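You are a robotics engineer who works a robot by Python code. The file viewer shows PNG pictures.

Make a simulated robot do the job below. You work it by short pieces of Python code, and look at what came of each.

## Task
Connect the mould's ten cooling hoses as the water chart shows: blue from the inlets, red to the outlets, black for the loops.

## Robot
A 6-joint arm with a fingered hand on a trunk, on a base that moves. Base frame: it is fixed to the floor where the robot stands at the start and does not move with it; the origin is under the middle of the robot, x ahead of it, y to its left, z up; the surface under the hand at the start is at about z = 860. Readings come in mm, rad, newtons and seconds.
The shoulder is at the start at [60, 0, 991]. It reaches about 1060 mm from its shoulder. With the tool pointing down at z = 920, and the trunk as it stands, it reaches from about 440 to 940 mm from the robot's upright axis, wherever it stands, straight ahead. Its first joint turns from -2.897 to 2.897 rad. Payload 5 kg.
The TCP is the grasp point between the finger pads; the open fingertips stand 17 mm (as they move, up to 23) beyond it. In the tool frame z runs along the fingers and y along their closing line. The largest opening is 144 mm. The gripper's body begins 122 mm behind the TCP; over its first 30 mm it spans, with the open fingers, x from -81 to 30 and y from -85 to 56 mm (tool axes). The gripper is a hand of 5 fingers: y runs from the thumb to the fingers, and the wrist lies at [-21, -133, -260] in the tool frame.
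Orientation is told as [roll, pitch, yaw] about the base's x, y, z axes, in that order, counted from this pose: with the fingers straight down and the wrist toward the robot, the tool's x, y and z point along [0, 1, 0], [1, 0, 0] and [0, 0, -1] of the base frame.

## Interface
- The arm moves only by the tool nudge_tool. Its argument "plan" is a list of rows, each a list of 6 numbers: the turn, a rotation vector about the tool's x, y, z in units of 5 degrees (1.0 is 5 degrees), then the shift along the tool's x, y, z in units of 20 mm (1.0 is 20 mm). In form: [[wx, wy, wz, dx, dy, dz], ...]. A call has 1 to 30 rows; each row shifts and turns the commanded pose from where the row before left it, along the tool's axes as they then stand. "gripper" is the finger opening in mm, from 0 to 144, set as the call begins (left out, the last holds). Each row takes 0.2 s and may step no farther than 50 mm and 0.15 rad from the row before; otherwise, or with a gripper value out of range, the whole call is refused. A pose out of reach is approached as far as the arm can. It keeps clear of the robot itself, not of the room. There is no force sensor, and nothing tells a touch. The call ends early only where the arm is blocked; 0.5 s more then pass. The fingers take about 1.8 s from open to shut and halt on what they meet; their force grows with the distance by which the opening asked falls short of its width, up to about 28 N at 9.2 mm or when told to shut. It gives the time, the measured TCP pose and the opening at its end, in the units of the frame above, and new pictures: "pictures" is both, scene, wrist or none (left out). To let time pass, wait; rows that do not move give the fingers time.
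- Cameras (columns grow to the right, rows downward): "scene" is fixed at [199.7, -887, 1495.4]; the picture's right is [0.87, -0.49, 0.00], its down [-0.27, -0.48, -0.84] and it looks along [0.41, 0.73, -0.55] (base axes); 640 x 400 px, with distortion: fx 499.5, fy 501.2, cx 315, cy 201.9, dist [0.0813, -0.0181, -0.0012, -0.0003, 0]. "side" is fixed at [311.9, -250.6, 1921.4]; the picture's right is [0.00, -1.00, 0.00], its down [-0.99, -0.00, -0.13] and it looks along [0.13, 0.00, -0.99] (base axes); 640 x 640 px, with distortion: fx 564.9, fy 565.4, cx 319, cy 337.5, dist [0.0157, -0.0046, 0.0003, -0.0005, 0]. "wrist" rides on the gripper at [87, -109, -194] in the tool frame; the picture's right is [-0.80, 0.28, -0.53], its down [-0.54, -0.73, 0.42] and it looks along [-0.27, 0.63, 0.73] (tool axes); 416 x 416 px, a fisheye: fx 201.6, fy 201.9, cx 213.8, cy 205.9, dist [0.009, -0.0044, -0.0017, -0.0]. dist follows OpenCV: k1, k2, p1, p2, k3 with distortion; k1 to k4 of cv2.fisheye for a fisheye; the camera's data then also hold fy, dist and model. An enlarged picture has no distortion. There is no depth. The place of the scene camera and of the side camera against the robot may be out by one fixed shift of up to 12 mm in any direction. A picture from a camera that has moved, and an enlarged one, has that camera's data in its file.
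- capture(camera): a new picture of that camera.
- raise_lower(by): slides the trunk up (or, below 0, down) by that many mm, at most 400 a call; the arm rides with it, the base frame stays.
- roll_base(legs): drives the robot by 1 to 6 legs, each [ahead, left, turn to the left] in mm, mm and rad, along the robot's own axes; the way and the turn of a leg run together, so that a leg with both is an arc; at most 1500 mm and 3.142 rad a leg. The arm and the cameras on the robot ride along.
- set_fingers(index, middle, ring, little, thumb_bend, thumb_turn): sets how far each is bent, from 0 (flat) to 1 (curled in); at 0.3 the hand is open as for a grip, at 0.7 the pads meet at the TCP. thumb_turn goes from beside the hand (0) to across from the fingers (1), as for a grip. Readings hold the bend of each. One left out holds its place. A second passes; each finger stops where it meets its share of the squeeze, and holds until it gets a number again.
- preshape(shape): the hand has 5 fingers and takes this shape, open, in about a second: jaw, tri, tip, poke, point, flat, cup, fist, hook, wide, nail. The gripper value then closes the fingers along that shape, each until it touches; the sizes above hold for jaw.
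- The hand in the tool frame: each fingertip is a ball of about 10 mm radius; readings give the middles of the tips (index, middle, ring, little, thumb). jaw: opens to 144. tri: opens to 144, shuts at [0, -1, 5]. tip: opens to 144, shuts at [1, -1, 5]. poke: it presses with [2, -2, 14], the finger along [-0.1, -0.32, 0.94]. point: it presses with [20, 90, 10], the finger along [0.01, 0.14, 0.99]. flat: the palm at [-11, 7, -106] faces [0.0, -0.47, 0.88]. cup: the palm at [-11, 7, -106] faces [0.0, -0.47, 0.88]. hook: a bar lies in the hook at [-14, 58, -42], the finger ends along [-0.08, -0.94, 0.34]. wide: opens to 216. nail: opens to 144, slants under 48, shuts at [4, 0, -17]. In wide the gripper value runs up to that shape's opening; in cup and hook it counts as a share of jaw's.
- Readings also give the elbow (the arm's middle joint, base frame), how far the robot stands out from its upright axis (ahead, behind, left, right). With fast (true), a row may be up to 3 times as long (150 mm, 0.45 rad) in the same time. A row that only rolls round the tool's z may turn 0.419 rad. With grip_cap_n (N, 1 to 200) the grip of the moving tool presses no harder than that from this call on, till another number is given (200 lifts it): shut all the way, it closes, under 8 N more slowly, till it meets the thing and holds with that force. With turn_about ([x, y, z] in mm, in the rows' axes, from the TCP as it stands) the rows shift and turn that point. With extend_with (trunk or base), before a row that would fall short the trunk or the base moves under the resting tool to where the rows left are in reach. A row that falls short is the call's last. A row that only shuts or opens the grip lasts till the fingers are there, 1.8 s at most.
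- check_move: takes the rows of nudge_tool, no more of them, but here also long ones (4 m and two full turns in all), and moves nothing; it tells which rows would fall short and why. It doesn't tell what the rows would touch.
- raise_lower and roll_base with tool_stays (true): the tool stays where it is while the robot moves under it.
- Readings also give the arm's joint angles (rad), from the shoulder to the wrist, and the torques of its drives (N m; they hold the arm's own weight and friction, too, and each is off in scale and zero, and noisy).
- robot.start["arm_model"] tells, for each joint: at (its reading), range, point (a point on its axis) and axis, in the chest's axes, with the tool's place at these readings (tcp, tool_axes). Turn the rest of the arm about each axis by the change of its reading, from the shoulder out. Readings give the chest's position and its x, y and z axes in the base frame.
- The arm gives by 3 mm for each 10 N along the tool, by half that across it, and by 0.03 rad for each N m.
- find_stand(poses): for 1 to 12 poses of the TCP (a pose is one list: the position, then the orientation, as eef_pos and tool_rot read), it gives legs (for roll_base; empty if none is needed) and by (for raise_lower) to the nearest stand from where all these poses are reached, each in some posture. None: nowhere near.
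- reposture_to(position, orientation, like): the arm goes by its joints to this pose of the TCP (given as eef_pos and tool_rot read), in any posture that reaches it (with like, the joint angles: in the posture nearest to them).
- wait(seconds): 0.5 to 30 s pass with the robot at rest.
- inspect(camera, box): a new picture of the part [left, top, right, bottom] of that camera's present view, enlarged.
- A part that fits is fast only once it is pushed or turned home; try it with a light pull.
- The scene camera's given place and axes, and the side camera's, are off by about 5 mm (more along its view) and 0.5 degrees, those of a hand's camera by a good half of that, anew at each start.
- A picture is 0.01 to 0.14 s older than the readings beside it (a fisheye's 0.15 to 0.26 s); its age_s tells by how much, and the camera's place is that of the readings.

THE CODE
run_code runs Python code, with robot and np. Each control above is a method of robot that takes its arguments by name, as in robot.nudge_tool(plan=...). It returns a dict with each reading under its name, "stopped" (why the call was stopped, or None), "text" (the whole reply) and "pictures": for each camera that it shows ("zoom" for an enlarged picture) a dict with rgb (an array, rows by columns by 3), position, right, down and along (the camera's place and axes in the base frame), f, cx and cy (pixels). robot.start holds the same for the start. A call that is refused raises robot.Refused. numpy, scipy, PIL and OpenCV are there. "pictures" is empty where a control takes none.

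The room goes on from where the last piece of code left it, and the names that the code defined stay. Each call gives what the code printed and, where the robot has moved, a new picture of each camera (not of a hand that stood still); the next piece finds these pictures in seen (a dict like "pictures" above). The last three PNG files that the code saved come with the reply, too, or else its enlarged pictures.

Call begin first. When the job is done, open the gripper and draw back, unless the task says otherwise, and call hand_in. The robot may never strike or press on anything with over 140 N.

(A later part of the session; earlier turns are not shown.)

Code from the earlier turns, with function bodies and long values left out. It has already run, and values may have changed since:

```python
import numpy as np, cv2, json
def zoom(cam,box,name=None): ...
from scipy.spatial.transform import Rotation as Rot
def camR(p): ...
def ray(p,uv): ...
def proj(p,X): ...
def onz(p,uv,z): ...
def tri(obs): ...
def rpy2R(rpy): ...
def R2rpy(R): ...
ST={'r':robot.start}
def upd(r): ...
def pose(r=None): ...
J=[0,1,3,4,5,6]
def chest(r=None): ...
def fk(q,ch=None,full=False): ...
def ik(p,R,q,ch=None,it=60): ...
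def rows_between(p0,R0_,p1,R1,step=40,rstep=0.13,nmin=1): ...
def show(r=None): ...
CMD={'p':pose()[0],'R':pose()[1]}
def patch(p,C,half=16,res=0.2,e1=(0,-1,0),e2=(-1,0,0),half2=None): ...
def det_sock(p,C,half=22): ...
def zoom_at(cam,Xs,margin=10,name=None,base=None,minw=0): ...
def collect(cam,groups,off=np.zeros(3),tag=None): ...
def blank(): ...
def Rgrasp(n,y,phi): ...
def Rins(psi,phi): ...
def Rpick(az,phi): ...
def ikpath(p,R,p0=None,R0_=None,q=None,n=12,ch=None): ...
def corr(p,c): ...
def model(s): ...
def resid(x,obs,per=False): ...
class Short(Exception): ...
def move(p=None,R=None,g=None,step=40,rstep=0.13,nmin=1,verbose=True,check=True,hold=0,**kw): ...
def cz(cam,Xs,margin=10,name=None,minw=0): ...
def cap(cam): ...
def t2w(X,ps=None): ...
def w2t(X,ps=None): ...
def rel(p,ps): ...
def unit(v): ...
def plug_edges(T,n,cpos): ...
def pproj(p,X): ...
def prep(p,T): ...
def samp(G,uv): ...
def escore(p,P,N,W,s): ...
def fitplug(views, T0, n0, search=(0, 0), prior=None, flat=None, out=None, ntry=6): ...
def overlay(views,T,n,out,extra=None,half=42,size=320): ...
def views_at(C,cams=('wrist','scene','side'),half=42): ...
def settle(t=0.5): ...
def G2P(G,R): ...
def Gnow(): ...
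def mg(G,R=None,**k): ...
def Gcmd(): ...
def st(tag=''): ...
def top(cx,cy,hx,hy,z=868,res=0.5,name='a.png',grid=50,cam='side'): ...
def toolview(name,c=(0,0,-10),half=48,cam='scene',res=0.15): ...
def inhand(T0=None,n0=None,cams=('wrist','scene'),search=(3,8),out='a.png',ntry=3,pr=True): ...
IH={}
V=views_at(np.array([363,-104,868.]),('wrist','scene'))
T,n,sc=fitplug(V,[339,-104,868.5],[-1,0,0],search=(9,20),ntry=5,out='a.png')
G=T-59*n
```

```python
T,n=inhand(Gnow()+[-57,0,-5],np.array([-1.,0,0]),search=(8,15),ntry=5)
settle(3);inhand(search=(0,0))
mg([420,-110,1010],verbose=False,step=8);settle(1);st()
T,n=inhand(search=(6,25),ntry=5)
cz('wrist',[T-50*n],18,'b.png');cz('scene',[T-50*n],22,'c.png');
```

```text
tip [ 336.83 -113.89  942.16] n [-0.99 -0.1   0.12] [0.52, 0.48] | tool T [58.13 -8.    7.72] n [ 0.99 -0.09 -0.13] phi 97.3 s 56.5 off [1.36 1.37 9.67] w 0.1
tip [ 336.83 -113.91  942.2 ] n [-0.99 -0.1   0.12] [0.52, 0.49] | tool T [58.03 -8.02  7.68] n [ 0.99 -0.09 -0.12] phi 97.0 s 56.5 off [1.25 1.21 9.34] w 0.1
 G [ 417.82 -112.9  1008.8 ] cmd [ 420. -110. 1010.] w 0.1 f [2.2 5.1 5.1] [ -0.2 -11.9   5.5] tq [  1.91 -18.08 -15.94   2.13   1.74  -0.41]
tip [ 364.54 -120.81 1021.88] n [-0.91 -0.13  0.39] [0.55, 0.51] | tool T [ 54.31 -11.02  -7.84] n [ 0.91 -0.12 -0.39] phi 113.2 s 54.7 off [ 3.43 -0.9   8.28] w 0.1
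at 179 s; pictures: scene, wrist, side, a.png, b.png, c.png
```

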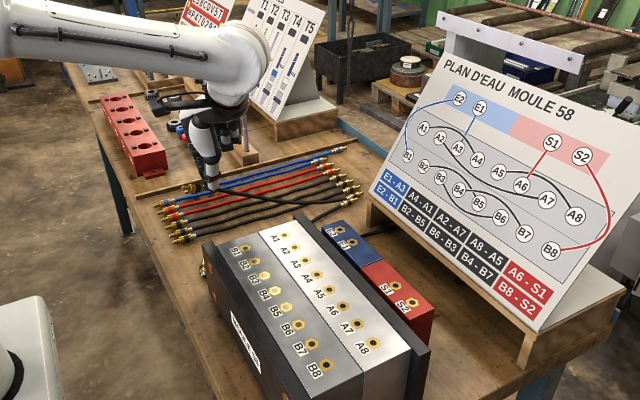

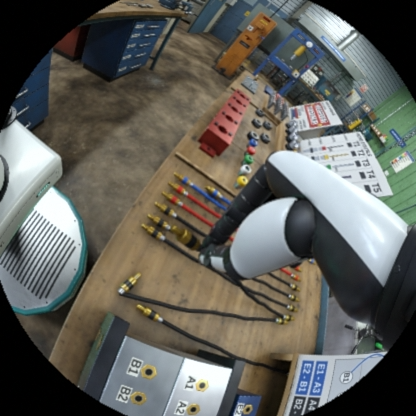

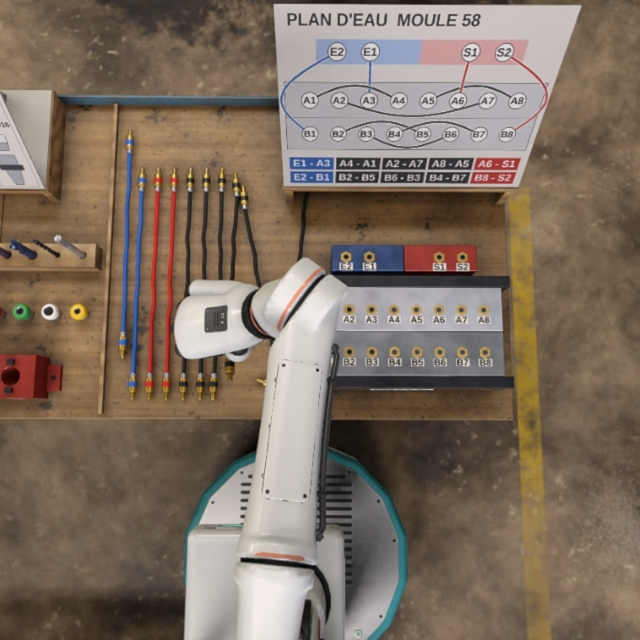

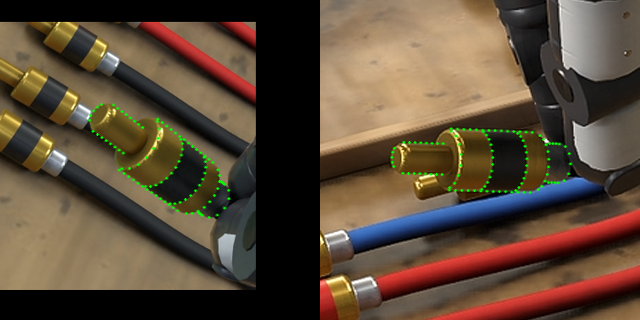

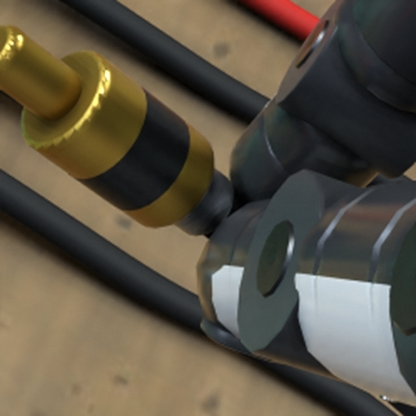

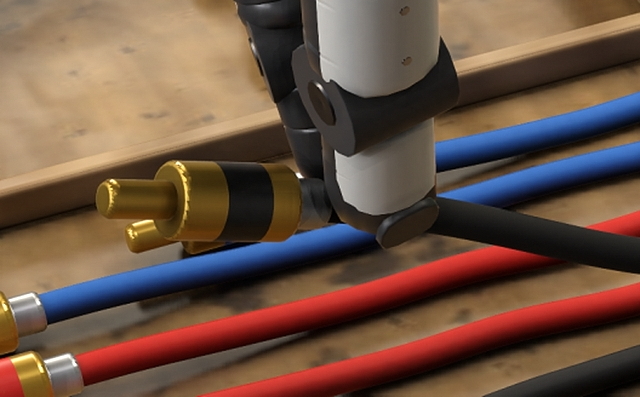

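```python
for G in ([400,-112,950],[350,-118,910],[316,-122,890],[316,-122,875]):
    mg(G,verbose=False,step=10);st()
settle();inhand(search=(12,25),ntry=5,T0=Gnow()+[-57,0,-9],n0=np.array([-1.,0,0]),out='b.png')
move(g=16,verbose=False,hold=4,grip_cap_n=200);mg([330,-122,950],verbose=False,step=20);settle()
T,n=inhand(T0=[258,-122,865],n0=np.array([-1.,0,0]),search=(10,25),ntry=5)
for phi in (50,57,65):
    q,e,em=ikpath([292,-122,868],Rpick(180,phi));print(phi,q[J],e)
```

```text
G [ 397.52 -115.35  950.44] cmd [ 400. -112.  950.] w 0.1 f [3.8 4.  4.8] [-0.6 -9.7  4.9] tq [  1.85 -17.58 -15.57   1.82   1.85  -0.33]
 G [ 345.63 -119.44  908.04] cmd [ 350. -118.  910.] w 0.1 f [2.7 5.3 6.1] [-0.3 -9.2  5.4] tq [  1.44 -14.4  -14.8    1.75   1.94  -0.32]
 G [ 311.82 -124.24  888.24] cmd [ 316. -122.  890.] w 0.1 f [2.7 5.3 6.1] [-0.3 -9.2  5.4] tq [  1.37 -11.71 -14.69   1.68   2.    -0.29]
 G [ 312.42 -122.64  875.04] cmd [ 316. -122.  875.] w 0.1 f [2.7 5.3 6.1] [-0.3 -9.2  5.4] tq [  2.38 -13.2  -13.72   1.75   1.89  -0.41]
tip [ 266.74 -131.93  871.56] n [-0.98 -0.15  0.09] [0.08, 0.11] | tool T [ 47.34 -11.29   8.74] n [ 0.98 -0.15 -0.09] phi 95.1 s 46.6 off [ 0.27 -2.43  7.11] w 0.1
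tip [ 266.   -121.87  850.37] n [-0.99 -0.01 -0.16] [0.11, 0.07] | tool T [ 62.72  -0.75 103.9 ] n [ 0.99 -0.01  0.15] phi 81.1 s 76.7 off [-13.57   0.12  87.1 ] w 15.8
50 [ 0.11  0.41  1.89 -0.06  1.94 -2.29] 1.0972720039085482e-07
57 [ 0.11  0.32  1.96  0.01  1.83 -2.3 ] 7.702014418899026e-08
65 [ 0.12  0.22  2.05  0.08  1.7  -2.33] 6.739427213396262e-08
at 192 s; pictures: scene, wrist, side, b.png, a.png
```

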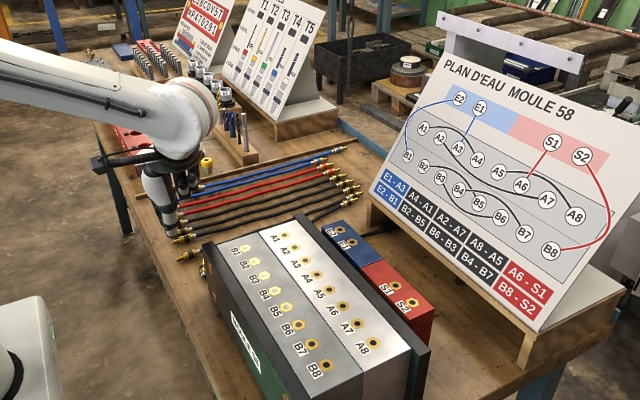

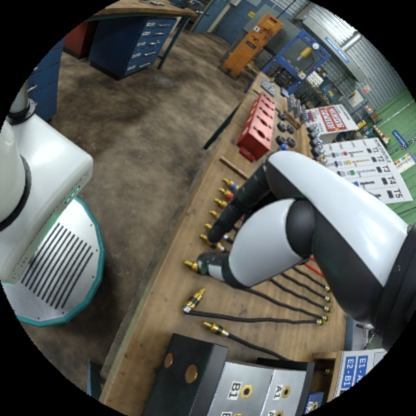

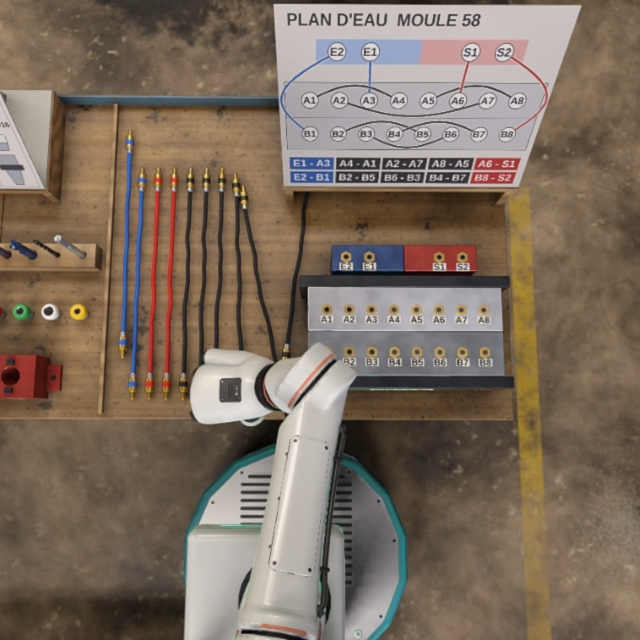

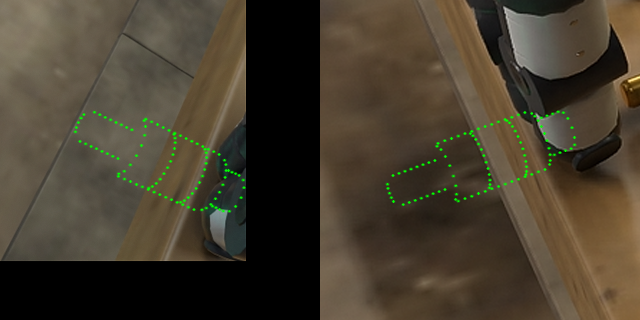

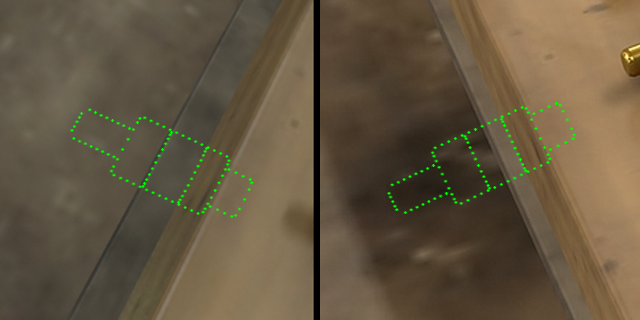

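```python
CMD['p']=CMD['p']+np.array([-1.2,-0.3,-0.2])
mg([400,-110,960],verbose=False,g=22);settle()
T,n=inhand(T0=[335,-112,869],n0=np.array([-1.,0,0]),search=(10,20),ntry=5,out='a.png')
def pick_light(T,n,s=27,z0=871,capn=5,R=None,g=22,dy=0.7):
    az=np.degrees(np.arctan2(n[1],n[0]));R=Rpick(az,90) if R is None else R
    G=T-s*n+R[:,1]*dy;G[2]=z0+35;mg(G,R,verbose=False,g=g,grip_cap_n=200)
    G[2]=z0+8;mg(G,verbose=False,step=15);G[2]=z0;mg(G,verbose=False,step=4,hold=1);st('down')
    move(g=0,verbose=False,hold=3,grip_cap_n=capn);st('closed')
    G[2]=z0+6;mg(G,verbose=False,step=3,hold=1);st('up')
pick_light(T,n)
G=Gcmd();mg([283,-120,877],Rpick(180,90),verbose=False,step=10);st()
mg([283,-120,870],verbose=False,step=4);settle()
T,n=inhand(T0=Gnow()+[-26,0,-5],n0=np.array([-1.,0,0]),search=(4,12),out='b.png')
```

```text
tip [ 331.17 -120.13  868.71] n [-1.   -0.07  0.  ] [0.48, 0.42] | tool T [ 68.86 -10.24  95.75] n [ 1.   -0.06 -0.01] phi 90.4 s 68.1 off [ 0.31 -4.93 91.57] w 20.7
down G [ 357.21 -117.84  873.25] cmd [ 358.06 -117.57  871.  ] w 22.7 f [ 1.3 20.5  5. ] [  0.  -21.9   3.7] tq [  0.99 -14.77 -12.86   1.23   1.46  -0.45]
closed G [ 356.03 -116.07  872.6 ] cmd [ 358.06 -117.57  871.  ] w 10.9 f [ 1.3 15.6  5.9] [ -0.3 -16.1   4.9] tq [  1.59 -14.17 -12.4    0.87   1.1   -0.47]
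up G [ 357.73 -117.78  876.7 ] cmd [ 358.06 -117.57  877.  ] w 10.9 f [ 1.3 15.6  5.9] [ -0.3 -16.1   4.9] tq [  1.6  -15.62 -14.36   1.62   2.01  -0.34]
 G [ 282.27 -120.95  875.9 ] cmd [ 283. -120.  877.] w 10.9 f [ 1.3 15.6  5.9] [ -0.3 -16.1   4.9] tq [  1.95 -10.56 -14.5    1.62   2.11  -0.35]
tip [ 256.59 -119.03  865.91] n [-1.   -0.03  0.  ] [0.32, 0.19] | tool T [27.67 -0.17  9.8 ] n [ 1.   -0.03  0.  ] phi 90.0 s 27.2 off [0.02 0.88 4.39] w 10.9
at 203 s; pictures: scene, wrist, side, a.png, b.png
```

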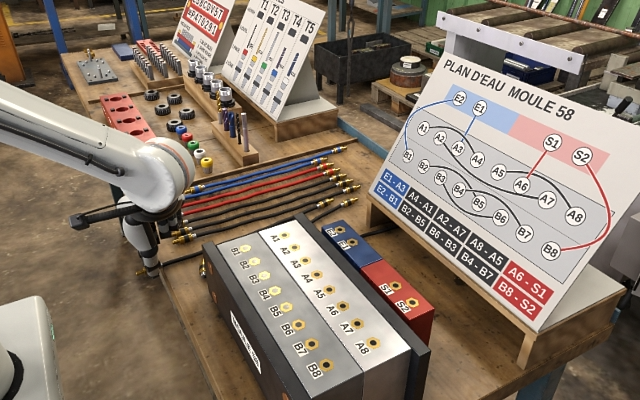

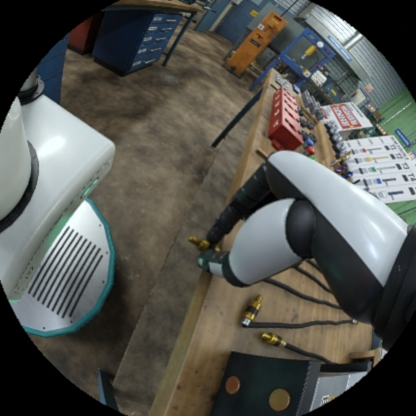

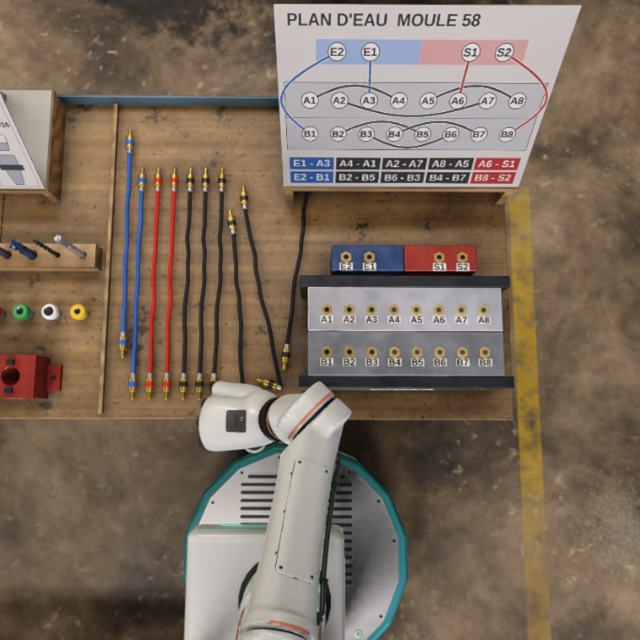

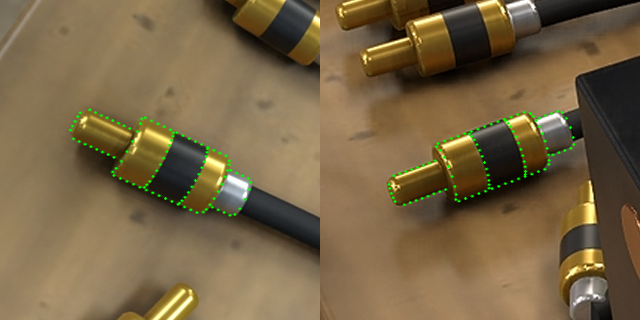

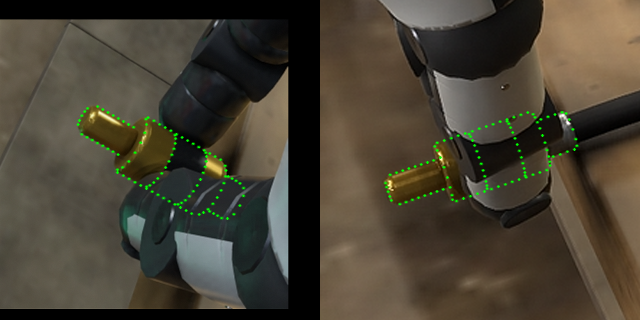

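```python
move(g=30,verbose=False,hold=3,grip_cap_n=200);settle()
mg([295,-120,910],verbose=False,step=15);settle()
T,n=inhand(T0=T,n0=n,search=(5,20),ntry=4,out='a.png')
cz('scene',[T,T-150*n],20,'b.png');
```

```text
tip [ 258.5  -116.19  859.04] n [-0.99 -0.02 -0.1 ] [0.51, 0.24] | tool T [36.49  3.62 56.33] n [ 0.99 -0.02  0.1 ] phi 84.3 s 40.6 off [-4.7   5.03 47.98] w 31.9
at 206 s; pictures: scene, wrist, side, a.png, b.png
```

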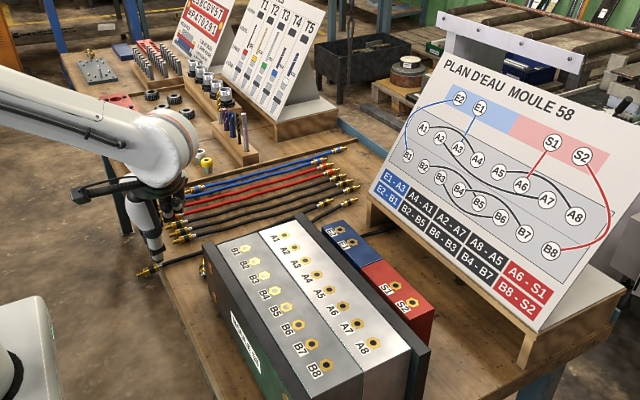

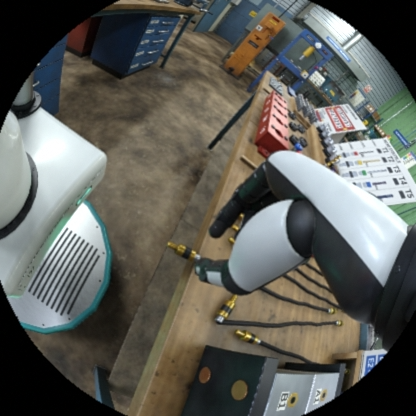

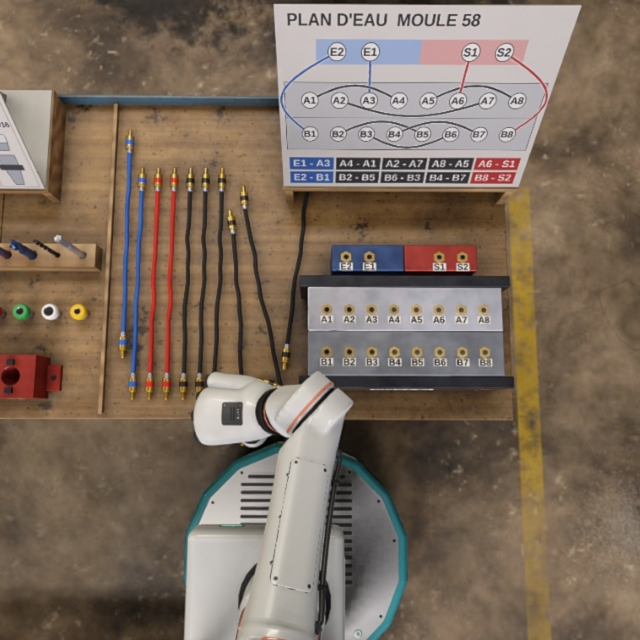

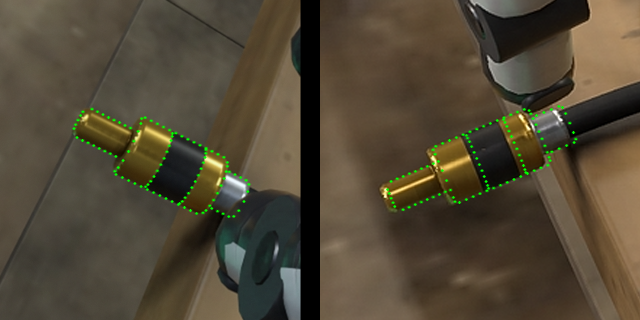

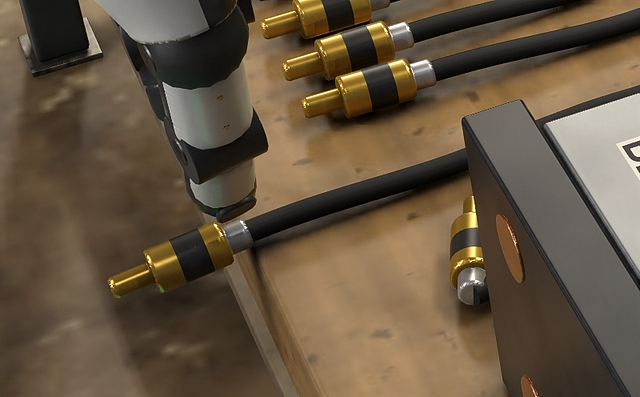

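```python
az=np.degrees(np.arctan2(n[1],n[0]));R=Rpick(az,57)
G=T-31*n+R[:,1]*0.7
mg(G+[0,0,40],R,verbose=False,g=26);mg(G+[0,0,12],verbose=False,step=15);st();mg(G,verbose=False,step=4,hold=1);st();settle()
inhand(T0=T,n0=n,search=(2,5),ntry=2,out='a.png',cams=('wrist','scene','side'))
move(g=0,verbose=False,hold=3,grip_cap_n=6);st('closed');settle()
inhand(search=(2,5),ntry=2,out='b.png',cams=('wrist','scene','side'))
for c in [12,20,28]:
    move(g=0,verbose=False,hold=5,grip_cap_n=c);settle();st(c)
    if ST['r']['grip_width']<5:break
    inhand(out='c.png',search=(0,0),cams=('wrist','scene','side'))
```

```text
G [ 289.93 -113.64  874.38] cmd [ 289.33 -114.83  874.07] w 25.7 f [-0.2 23.   6.2] [ -0.3 -24.    3.3] tq [  2.   -19.77 -12.09   1.55   2.58  -0.56]
 G [ 290.64 -113.35  862.28] cmd [ 289.33 -114.83  862.07] w 25.7 f [-0.2 23.   6.2] [ -0.3 -24.    3.3] tq [  1.83 -19.91 -12.08   1.49   2.6   -0.46]
tip [ 256.81 -120.67  863.58] n [-1.   -0.03 -0.07] [0.33, 0.28, 0.45] | tool T [28.81 -7.2  22.15] n [ 0.8  -0.01  0.6 ] phi 53.3 s 33.8 off [ 1.99 -6.41 -2.77] w 25.7
closed G [ 289.94 -113.66  862.91] cmd [ 289.33 -114.83  862.07] w 14.0 f [ 0.9 15.2  4.9] [  0.3 -16.8   4.2] tq [  1.7  -19.68 -12.05   1.4    2.84  -0.51]
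tip [ 257.29 -115.62  863.98] n [-1.   -0.03 -0.06] [0.33, 0.28, 0.38] | tool T [28.61 -2.17 21.43] n [ 0.81 -0.01  0.59] phi 53.7 s 32.6 off [ 1.76 -1.1  -2.41] w 14.0
12 G [ 290.27 -113.95  863.05] cmd [ 289.33 -114.83  862.07] w 13.2 f [ 0.9 14.5  4.3] [ -0.1 -16.7   4.2] tq [  1.68 -19.72 -12.09   1.48   2.8   -0.48]
tip [ 257.43 -116.59  863.96] n [-1.   -0.05 -0.06] [0.31, 0.28, 0.37] | tool T [28.49 -3.14 21.37] n [ 0.8  -0.03  0.6 ] phi 53.4 s 32.8 off [ 1.78 -0.95 -2.45] w 13.2
20 G [ 290.27 -113.95  863.05] cmd [ 289.33 -114.83  862.07] w 12.5 f [ 0.9 14.5  4.3] [ -0.1 -16.7   4.2] tq [  1.65 -19.25 -12.16   1.46   2.78  -0.44]
tip [ 257.25 -116.47  864.23] n [-1.   -0.05 -0.06] [0.3, 0.29, 0.37] | tool T [28.79 -3.02 21.24] n [ 0.81 -0.03  0.59] phi 53.8 s 33.0 off [ 1.77 -0.89 -2.46] w 12.5
28 G [ 290.05 -113.21  863.01] cmd [ 289.33 -114.83  862.07] w 11.0 f [ 0.9 14.5  4.3] [  0.2 -15.2   4.5] tq [  1.88 -19.38 -12.24   1.47   2.81  -0.47]
tip [ 257.23 -116.08  864.  ] n [-1.   -0.05 -0.06] [0.33, 0.28, 0.36] | tool T [28.67 -2.63 21.44] n [ 0.8  -0.03  0.6 ] phi 53.4 s 32.8 off [ 1.8  -1.29 -2.49] w 11.0
at 218 s; pictures: scene, wrist, side, a.png, b.png, c.png
```

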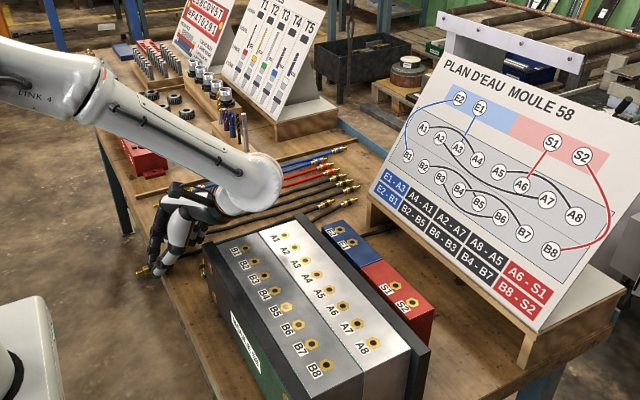

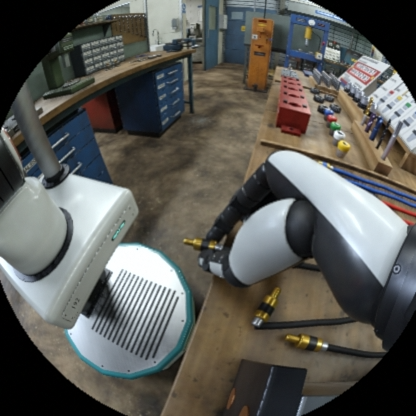

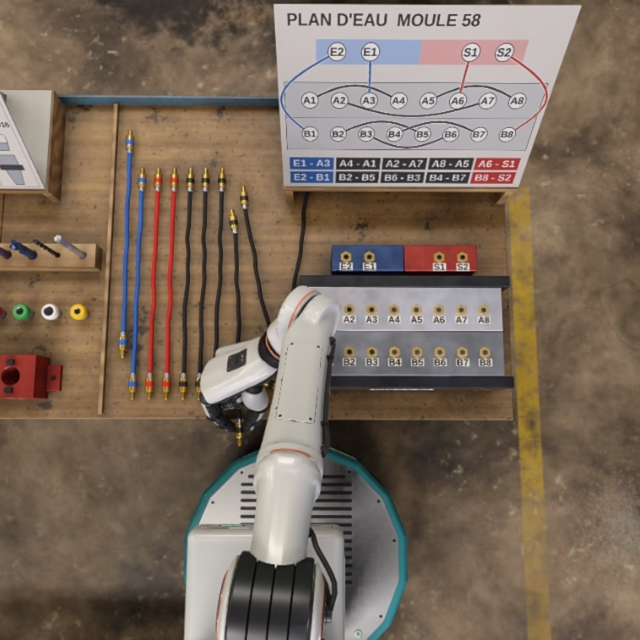

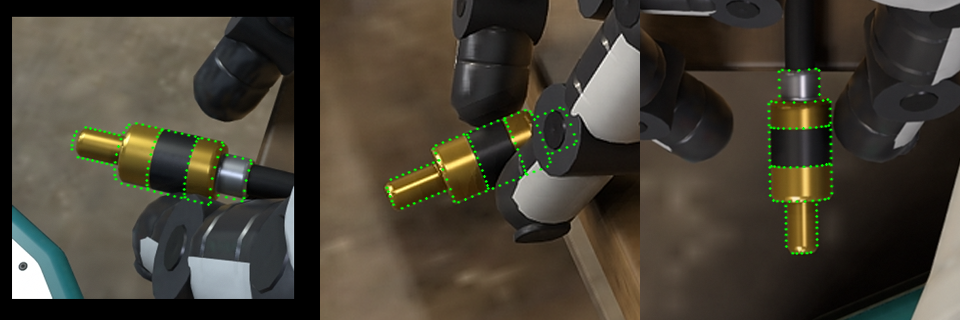

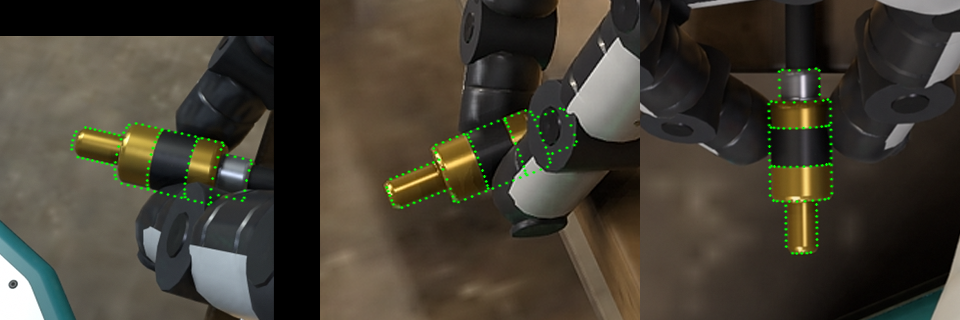

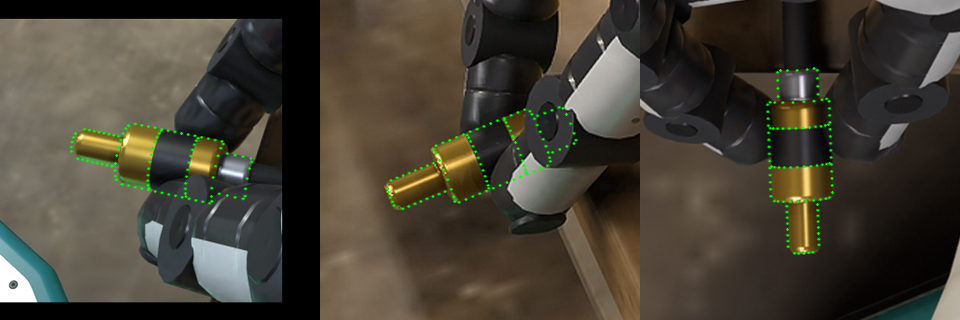

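```python
move(g=0,verbose=False,grip_cap_n=22)
mg([295,-115,950],verbose=False,step=15);settle();st();inhand(search=(2,8),ntry=2,cams=('wrist','scene','side'))
mg([330,-115,1060],Rpick(180,90),verbose=False,step=15,rstep=.08);settle();st();inhand(search=(3,15),ntry=3)
cz('scene',[Gnow(),[700,-110,860],Gnow()+[0,0,80]],25,'b.png');
```

```text
G [ 293.04 -115.36  950.71] cmd [ 295. -115.  950.] w 11.0 f [ 2.  13.9  4.6] [ -0.3 -15.7   4.1] tq [  1.31 -18.66 -13.63   1.69   2.82  -0.5 ]
tip [ 261.56 -113.62  950.53] n [-1.   -0.05 -0.05] [0.39, 0.33, 0.28] | tool T [27.14  1.41 21.6 ] n [ 0.81 -0.03  0.59] phi 54.1 s 31.3 off [ 0.94  3.28 -1.13] w 11.0
 G [ 328.9  -115.75 1061.95] cmd [ 330. -115. 1060.] w 11.3 f [ 2.  13.9  4.6] [  0.8 -16.2   4.1] tq [  1.6  -12.46 -15.64   2.11   1.79  -0.34]
tip [ 299.55 -114.22 1044.8 ] n [-0.84 -0.   -0.55] [0.42, 0.29] | tool T [30.77  0.29 21.47] n [ 0.84 -0.    0.54] phi 57.0 s 34.0 off [ 0.9   1.56 -1.37] w 11.3
at 225 s; pictures: scene, wrist, side, a.png, b.png
```

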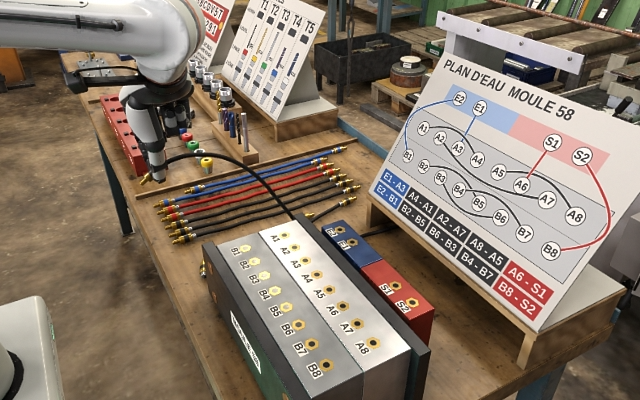

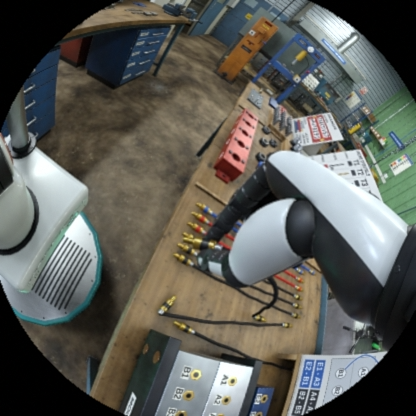

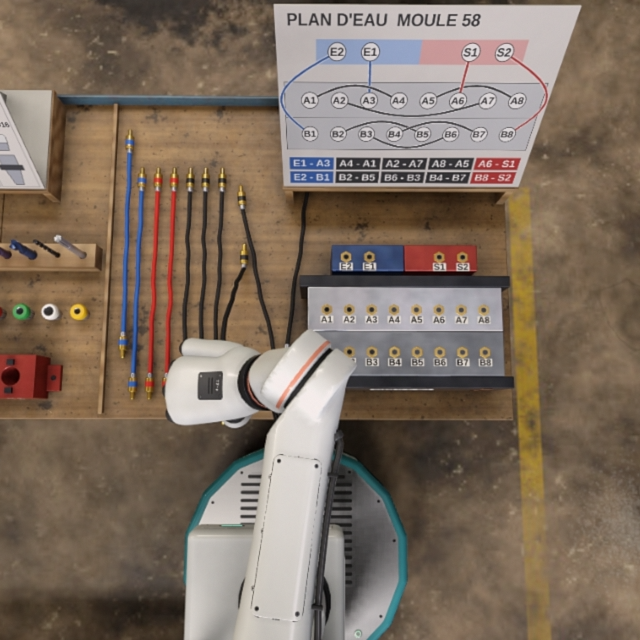

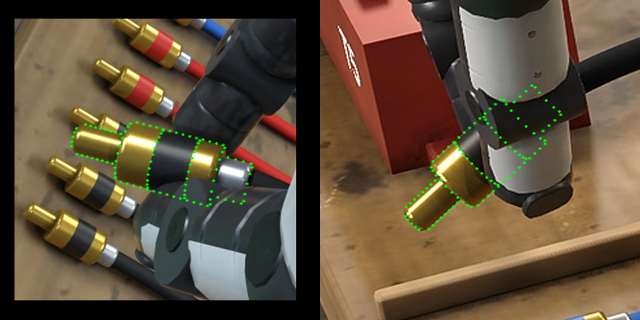

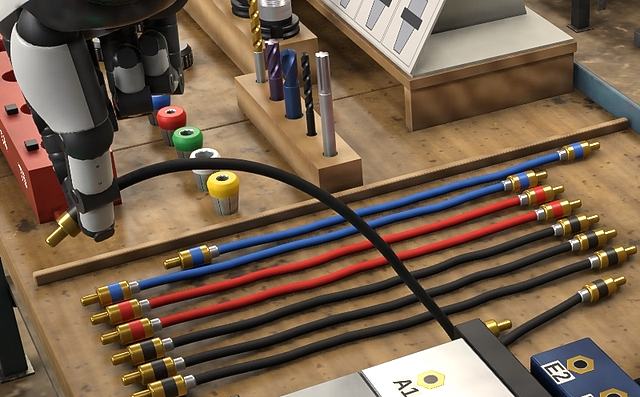

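```python
cz('wrist',[[600,-120,870],[520,-110,950]],20,'a.png')
mg([400,-115,1150],Rpick(170,100),verbose=False,step=15,rstep=.08);settle(1);st()
cz('scene',[Gnow(),[700,-110,860],Gnow()+[0,0,80]],25,'b.png');
```

```text
G [ 397.07 -115.27 1150.14] cmd [ 400. -115. 1150.] w 10.9 f [ 2.  13.9  4.6] [  1.7 -14.8   4. ] tq [  1.81 -12.98 -16.71   2.18   0.94  -0.39]
at 228 s; pictures: scene, wrist, side, a.png, b.png
```

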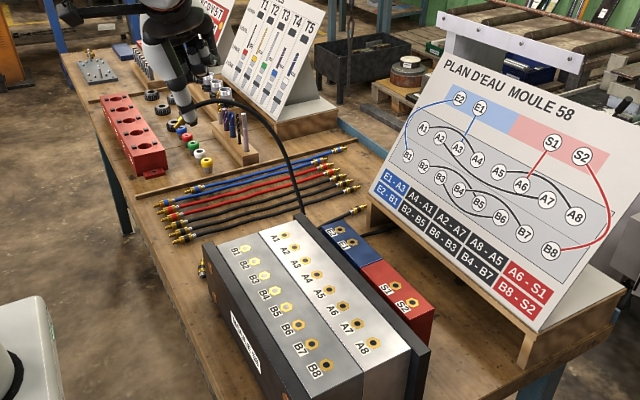

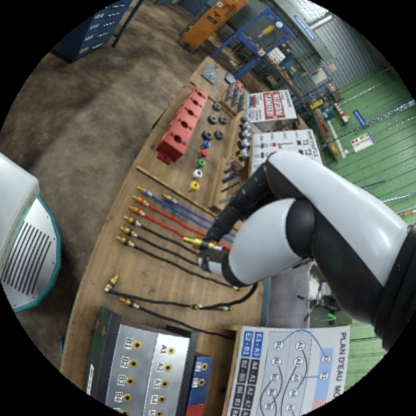

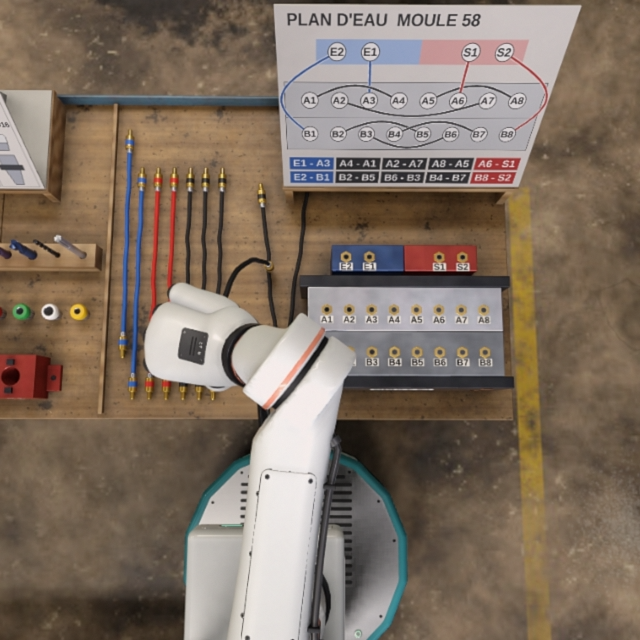

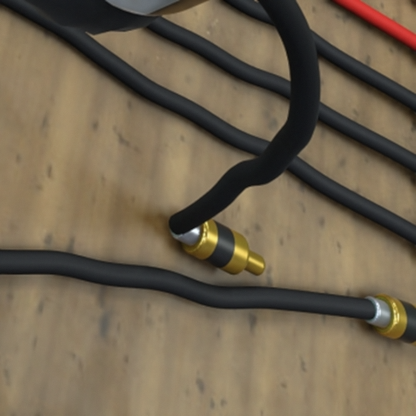

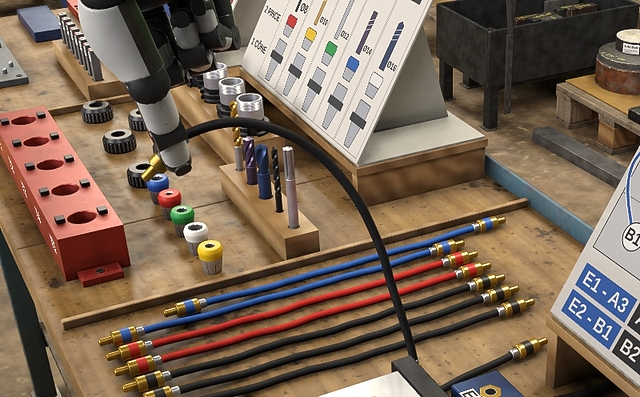

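```python
inhand(search=(3,15),ntry=3)
move(g=0,verbose=False,grip_cap_n=28)
for G,R in [([450,-130,1230],Rins(65,15)),([480,-250,1230],Rins(20,40)),([490,-400,1200],Rins(0,55))]:
    mg(G,R,verbose=False,step=15,rstep=.06);st()
settle(1)
inhand(search=(3,15),ntry=3,cams=('wrist','scene','side'))
cz('scene',[Gnow(),[490,-620,970],Gnow()+[0,0,130]],45,'b.png');
```

```text
tip [ 371.96 -110.16 1130.39] n [-0.74  0.15 -0.66] [0.46, 0.23] | tool T [30.53  0.24 19.26] n [0.85 0.02 0.52] phi 58.8 s 32.3 off [ 1.08  0.01 -1.78] w 10.9
 G [ 449.02 -128.73 1228.8 ] cmd [ 450. -130. 1230.] w 10.4 f [ 3.  14.5  5.6] [  0.2 -15.    4.1] tq [  1.52 -14.95 -16.64   1.8   -0.15  -0.35]
 G [ 479.77 -248.53 1232.04] cmd [ 480. -250. 1230.] w 10.5 f [ 1.6 15.4  5. ] [  0.2 -15.    4.1] tq [  1.83 -11.94 -18.08  -1.45  -2.39  -0.33]
 G [ 489.89 -399.81 1199.65] cmd [ 490. -400. 1200.] w 10.6 f [ 1.6 15.4  5. ] [  0.2 -15.    4.1] tq [  1.33 -15.13 -18.21  -2.61  -1.69  -0.2 ]
tip [ 490.66 -391.97 1168.01] n [-0.03  0.19 -0.98] [0.43, 0.27, 0.16] | tool T [31.46  0.99 16.41] n [ 0.91 -0.03  0.41] phi 66.1 s 32.8 off [ 0.61  1.41 -1.27] w 10.4
at 243 s; pictures: scene, wrist, side, a.png, b.png
```

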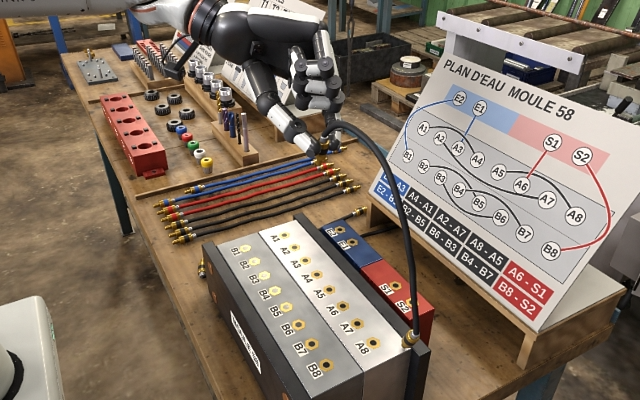

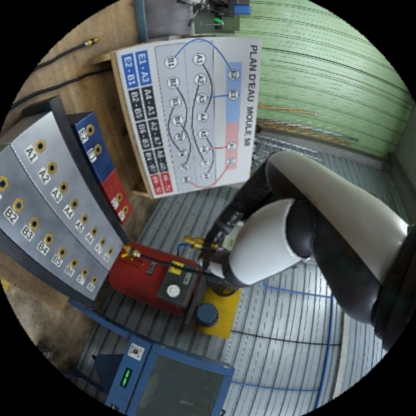

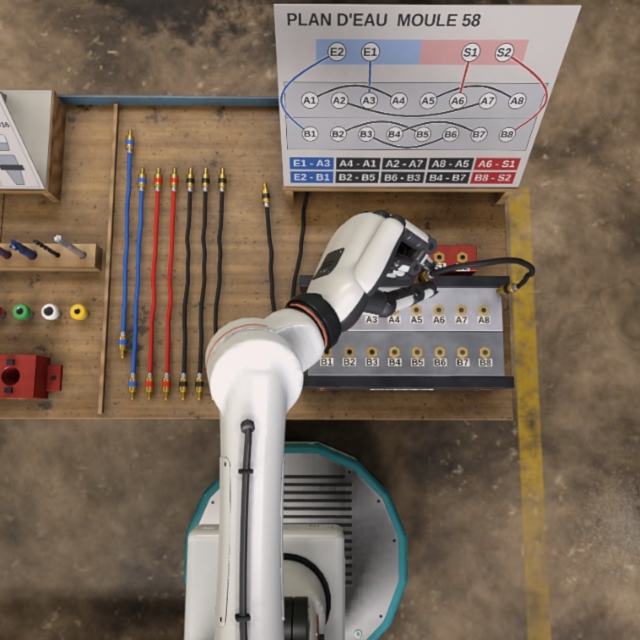

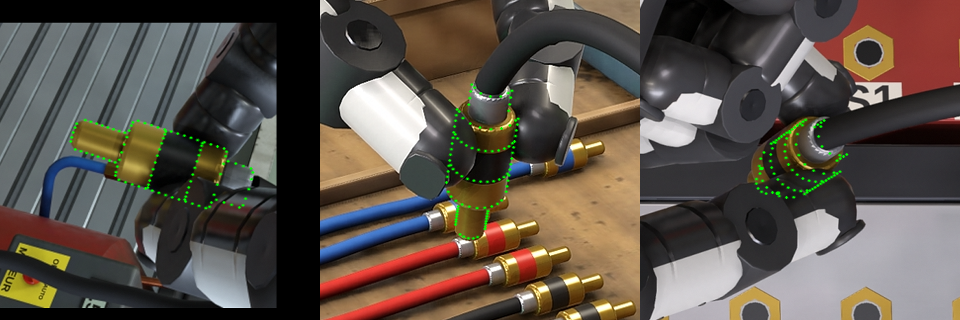

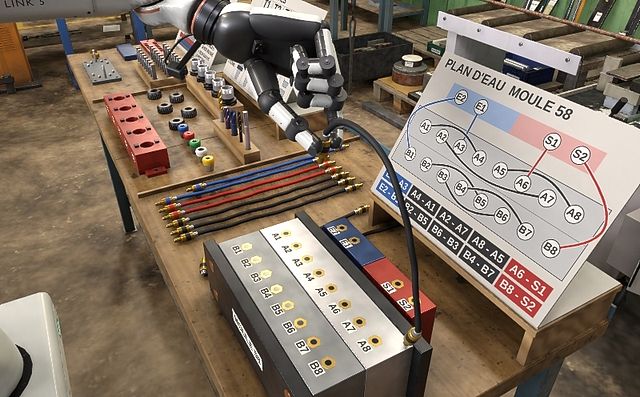

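```python
def pathmove(wps,step=20,rstep=.09,verbose=False,hold=0,**kw):
    p0,R0_=CMD['p'],CMD['R'];rows=[]
    for G,R in wps:
        R=R0_ if R is None else R;p=G2P(G,R);rows+=rows_between(p0,R0_,p,R,step,rstep);p0,R0_=p,R
    if len(rows)<=30:
        t=robot.check_move(plan=rows)['text'].split('\n')[0]
        if 'would fall short' in t: raise Short(t)
    else:
        a,b=CMD['p'],CMD['R'];rr=[]
        for G,R in wps:
            R=b if R is None else R;p=G2P(G,R);rr+=rows_between(a,b,p,R,1e4,10,max(1,30//len(wps)));a,b=p,R
        t=robot.check_move(plan=rr)['text'].split('\n')[0]
        if 'would fall short' in t: raise Short(t)
    rows+=[[0]*6]*hold
    for i in range(0,len(rows),30):
        r=upd(robot.nudge_tool(plan=rows[i:i+30],**kw))
        if r['stopped']: CMD['p'],CMD['R']=pose(); raise Short('STOPPED '+str(r['stopped']))
    CMD['p'],CMD['R']=p0,R0_
    pm,Rm=pose();re=np.degrees(Rot.from_matrix(Rm@R0_.T).as_rotvec())
    if np.linalg.norm(pm-p0)>6 or np.linalg.norm(re)>2.5: print('WARNING off',pm-p0,re)
R45=Rins(-45,57)
pathmove([([490,-390,1250],None),([560,-270,1250],Rins(-40,57)),([560,-270,1190],None)],step=25)
st();cz('scene',[Gnow(),[400,-450,970],Gnow()+[0,0,100]],35,'a.png');cz('side',[Gnow(),[400,-450,970]],35,'b.png');
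```

```text
G [ 558.69 -268.82 1189.87] cmd [ 560. -270. 1190.] w 10.5 f [ 2.7 13.8  4.5] [ -1.1 -16.2   3.9] tq [  2.1  -29.24 -15.32  -3.41  -2.27  -0.21]
at 251 s; pictures: scene, wrist, side, a.png, b.png
```

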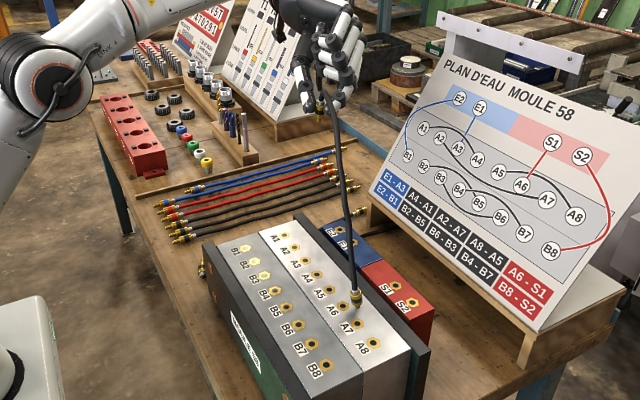

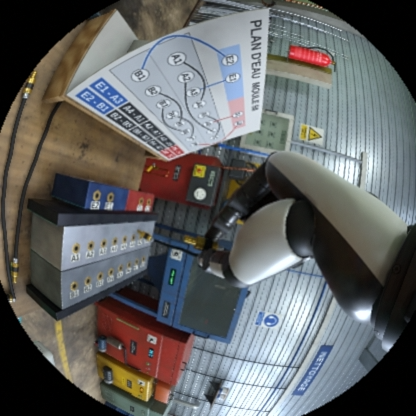

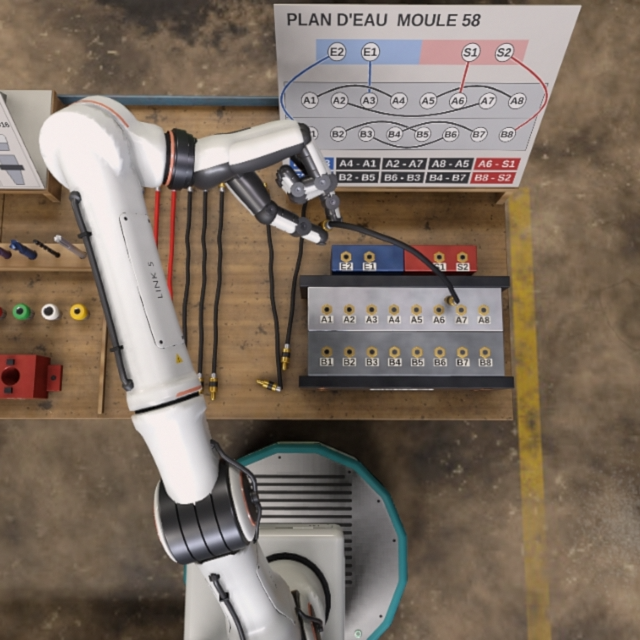

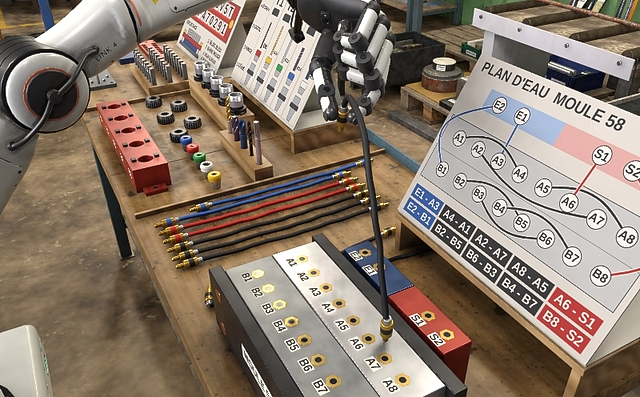

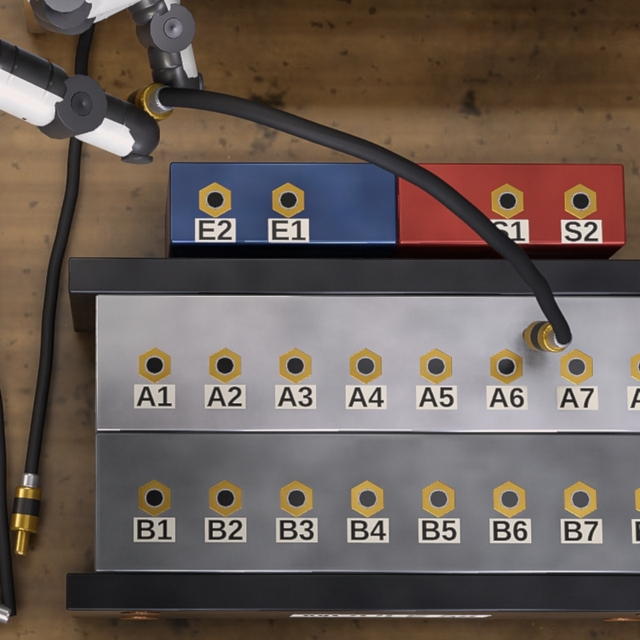

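```python
s=cap('side');c=cap('scene')
X,e=tri([(s,(452,300)),(c,(356,298))]);print(X,e)
V=views_at(X,('scene','side'));print(fitplug(V,X+[0,0,-26],[0,0,-1],search=(6,30),ntry=5,out='b.png'))
settle()
V=views_at(X,('scene','side'));print(fitplug(V,X+[0,0,-26],[0,0,-1],search=(6,30),ntry=5,out='c.png'))
inhand(search=(3,15),ntry=3,cams=('wrist','scene','side'));
```

```text
[ 501.24 -479.16  995.82] [0.7, 0.7]
(array([ 506.23, -473.15,  973.05]), array([ 0.55,  0.31, -0.78]), [0.32, 0.18])
(array([ 506.16, -473.75,  973.39]), array([ 0.56,  0.31, -0.77]), [0.33, 0.2])
tip [ 570.22 -253.9  1160.29] n [ 0.22  0.41 -0.88] [0.39, 0.26, 0.21] | tool T [35.61 -1.71  4.73] n [ 0.99 -0.1   0.09] phi 84.6 s 33.4 off [ 0.51  1.9  -3.36] w 10.7
at 263 s; pictures: scene, wrist, side, b.png, c.png, a.png
```

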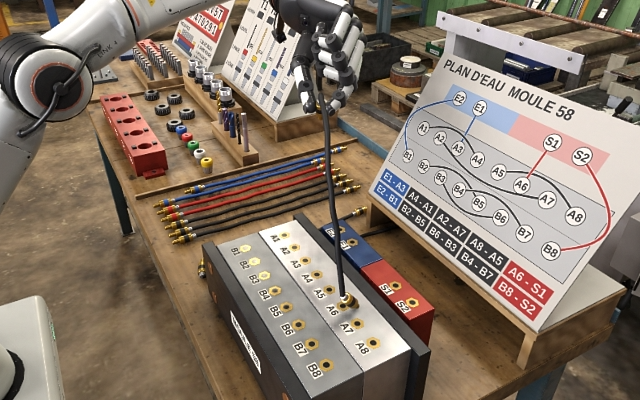

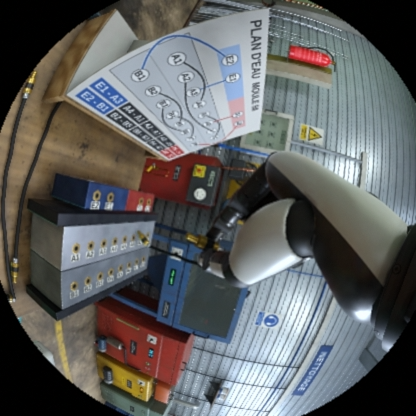

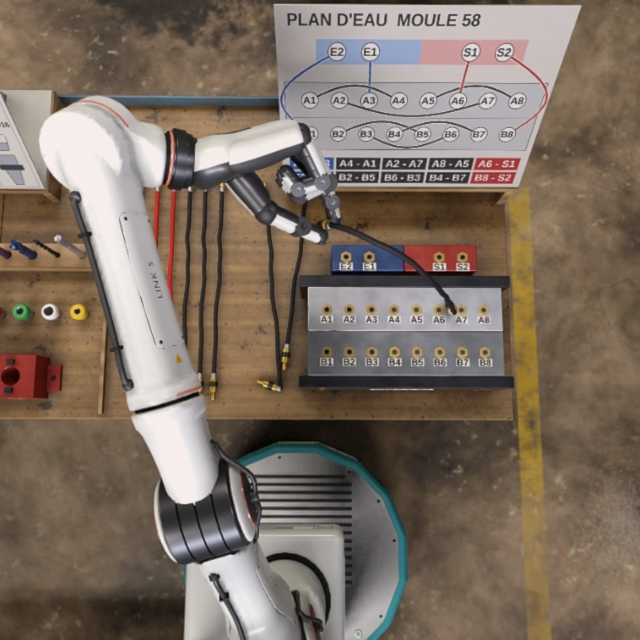

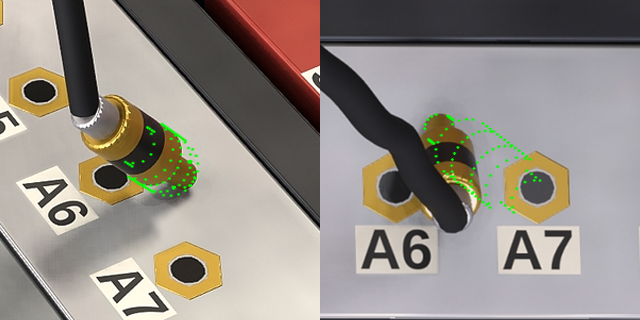

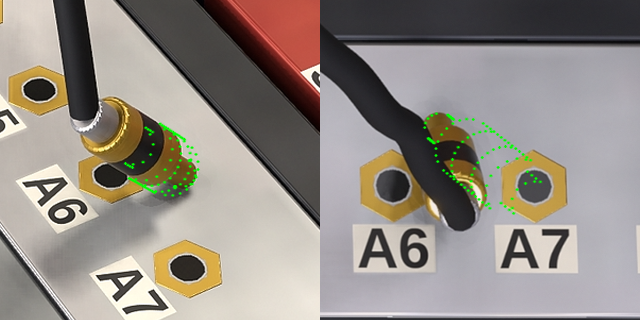

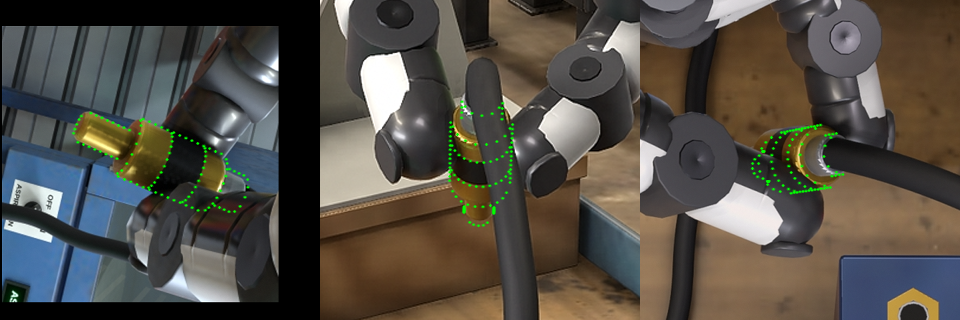

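```python
pathmove([([540,-250,1270],Rins(-20,50)),([480,-180,1270],Rins(30,35)),([450,-125,1260],Rins(65,15))],step=30,rstep=.1);st()
pathmove([([430,-115,1180],Rpick(175,100)),([380,-110,1080],Rpick(180,92))],step=25,rstep=.1);st()
cz('scene',[Gnow(),[700,-110,860],Gnow()+[0,0,80]],25,'b.png');
```

```text
G [ 445.71 -126.75 1260.34] cmd [ 450. -125. 1260.] w 10.3 f [ 1.3 14.2  4.9] [  1.1 -15.4   4.3] tq [  2.33 -13.85 -16.62   1.69   0.01  -0.3 ]
 G [ 375.17 -113.95 1079.08] cmd [ 380. -110. 1080.] w 10.4 f [ 1.3 14.2  4.9] [  0.1 -15.5   4.3] tq [  2.1  -13.85 -16.28   2.08   1.72  -0.34]
at 273 s; pictures: scene, wrist, side, b.png
```

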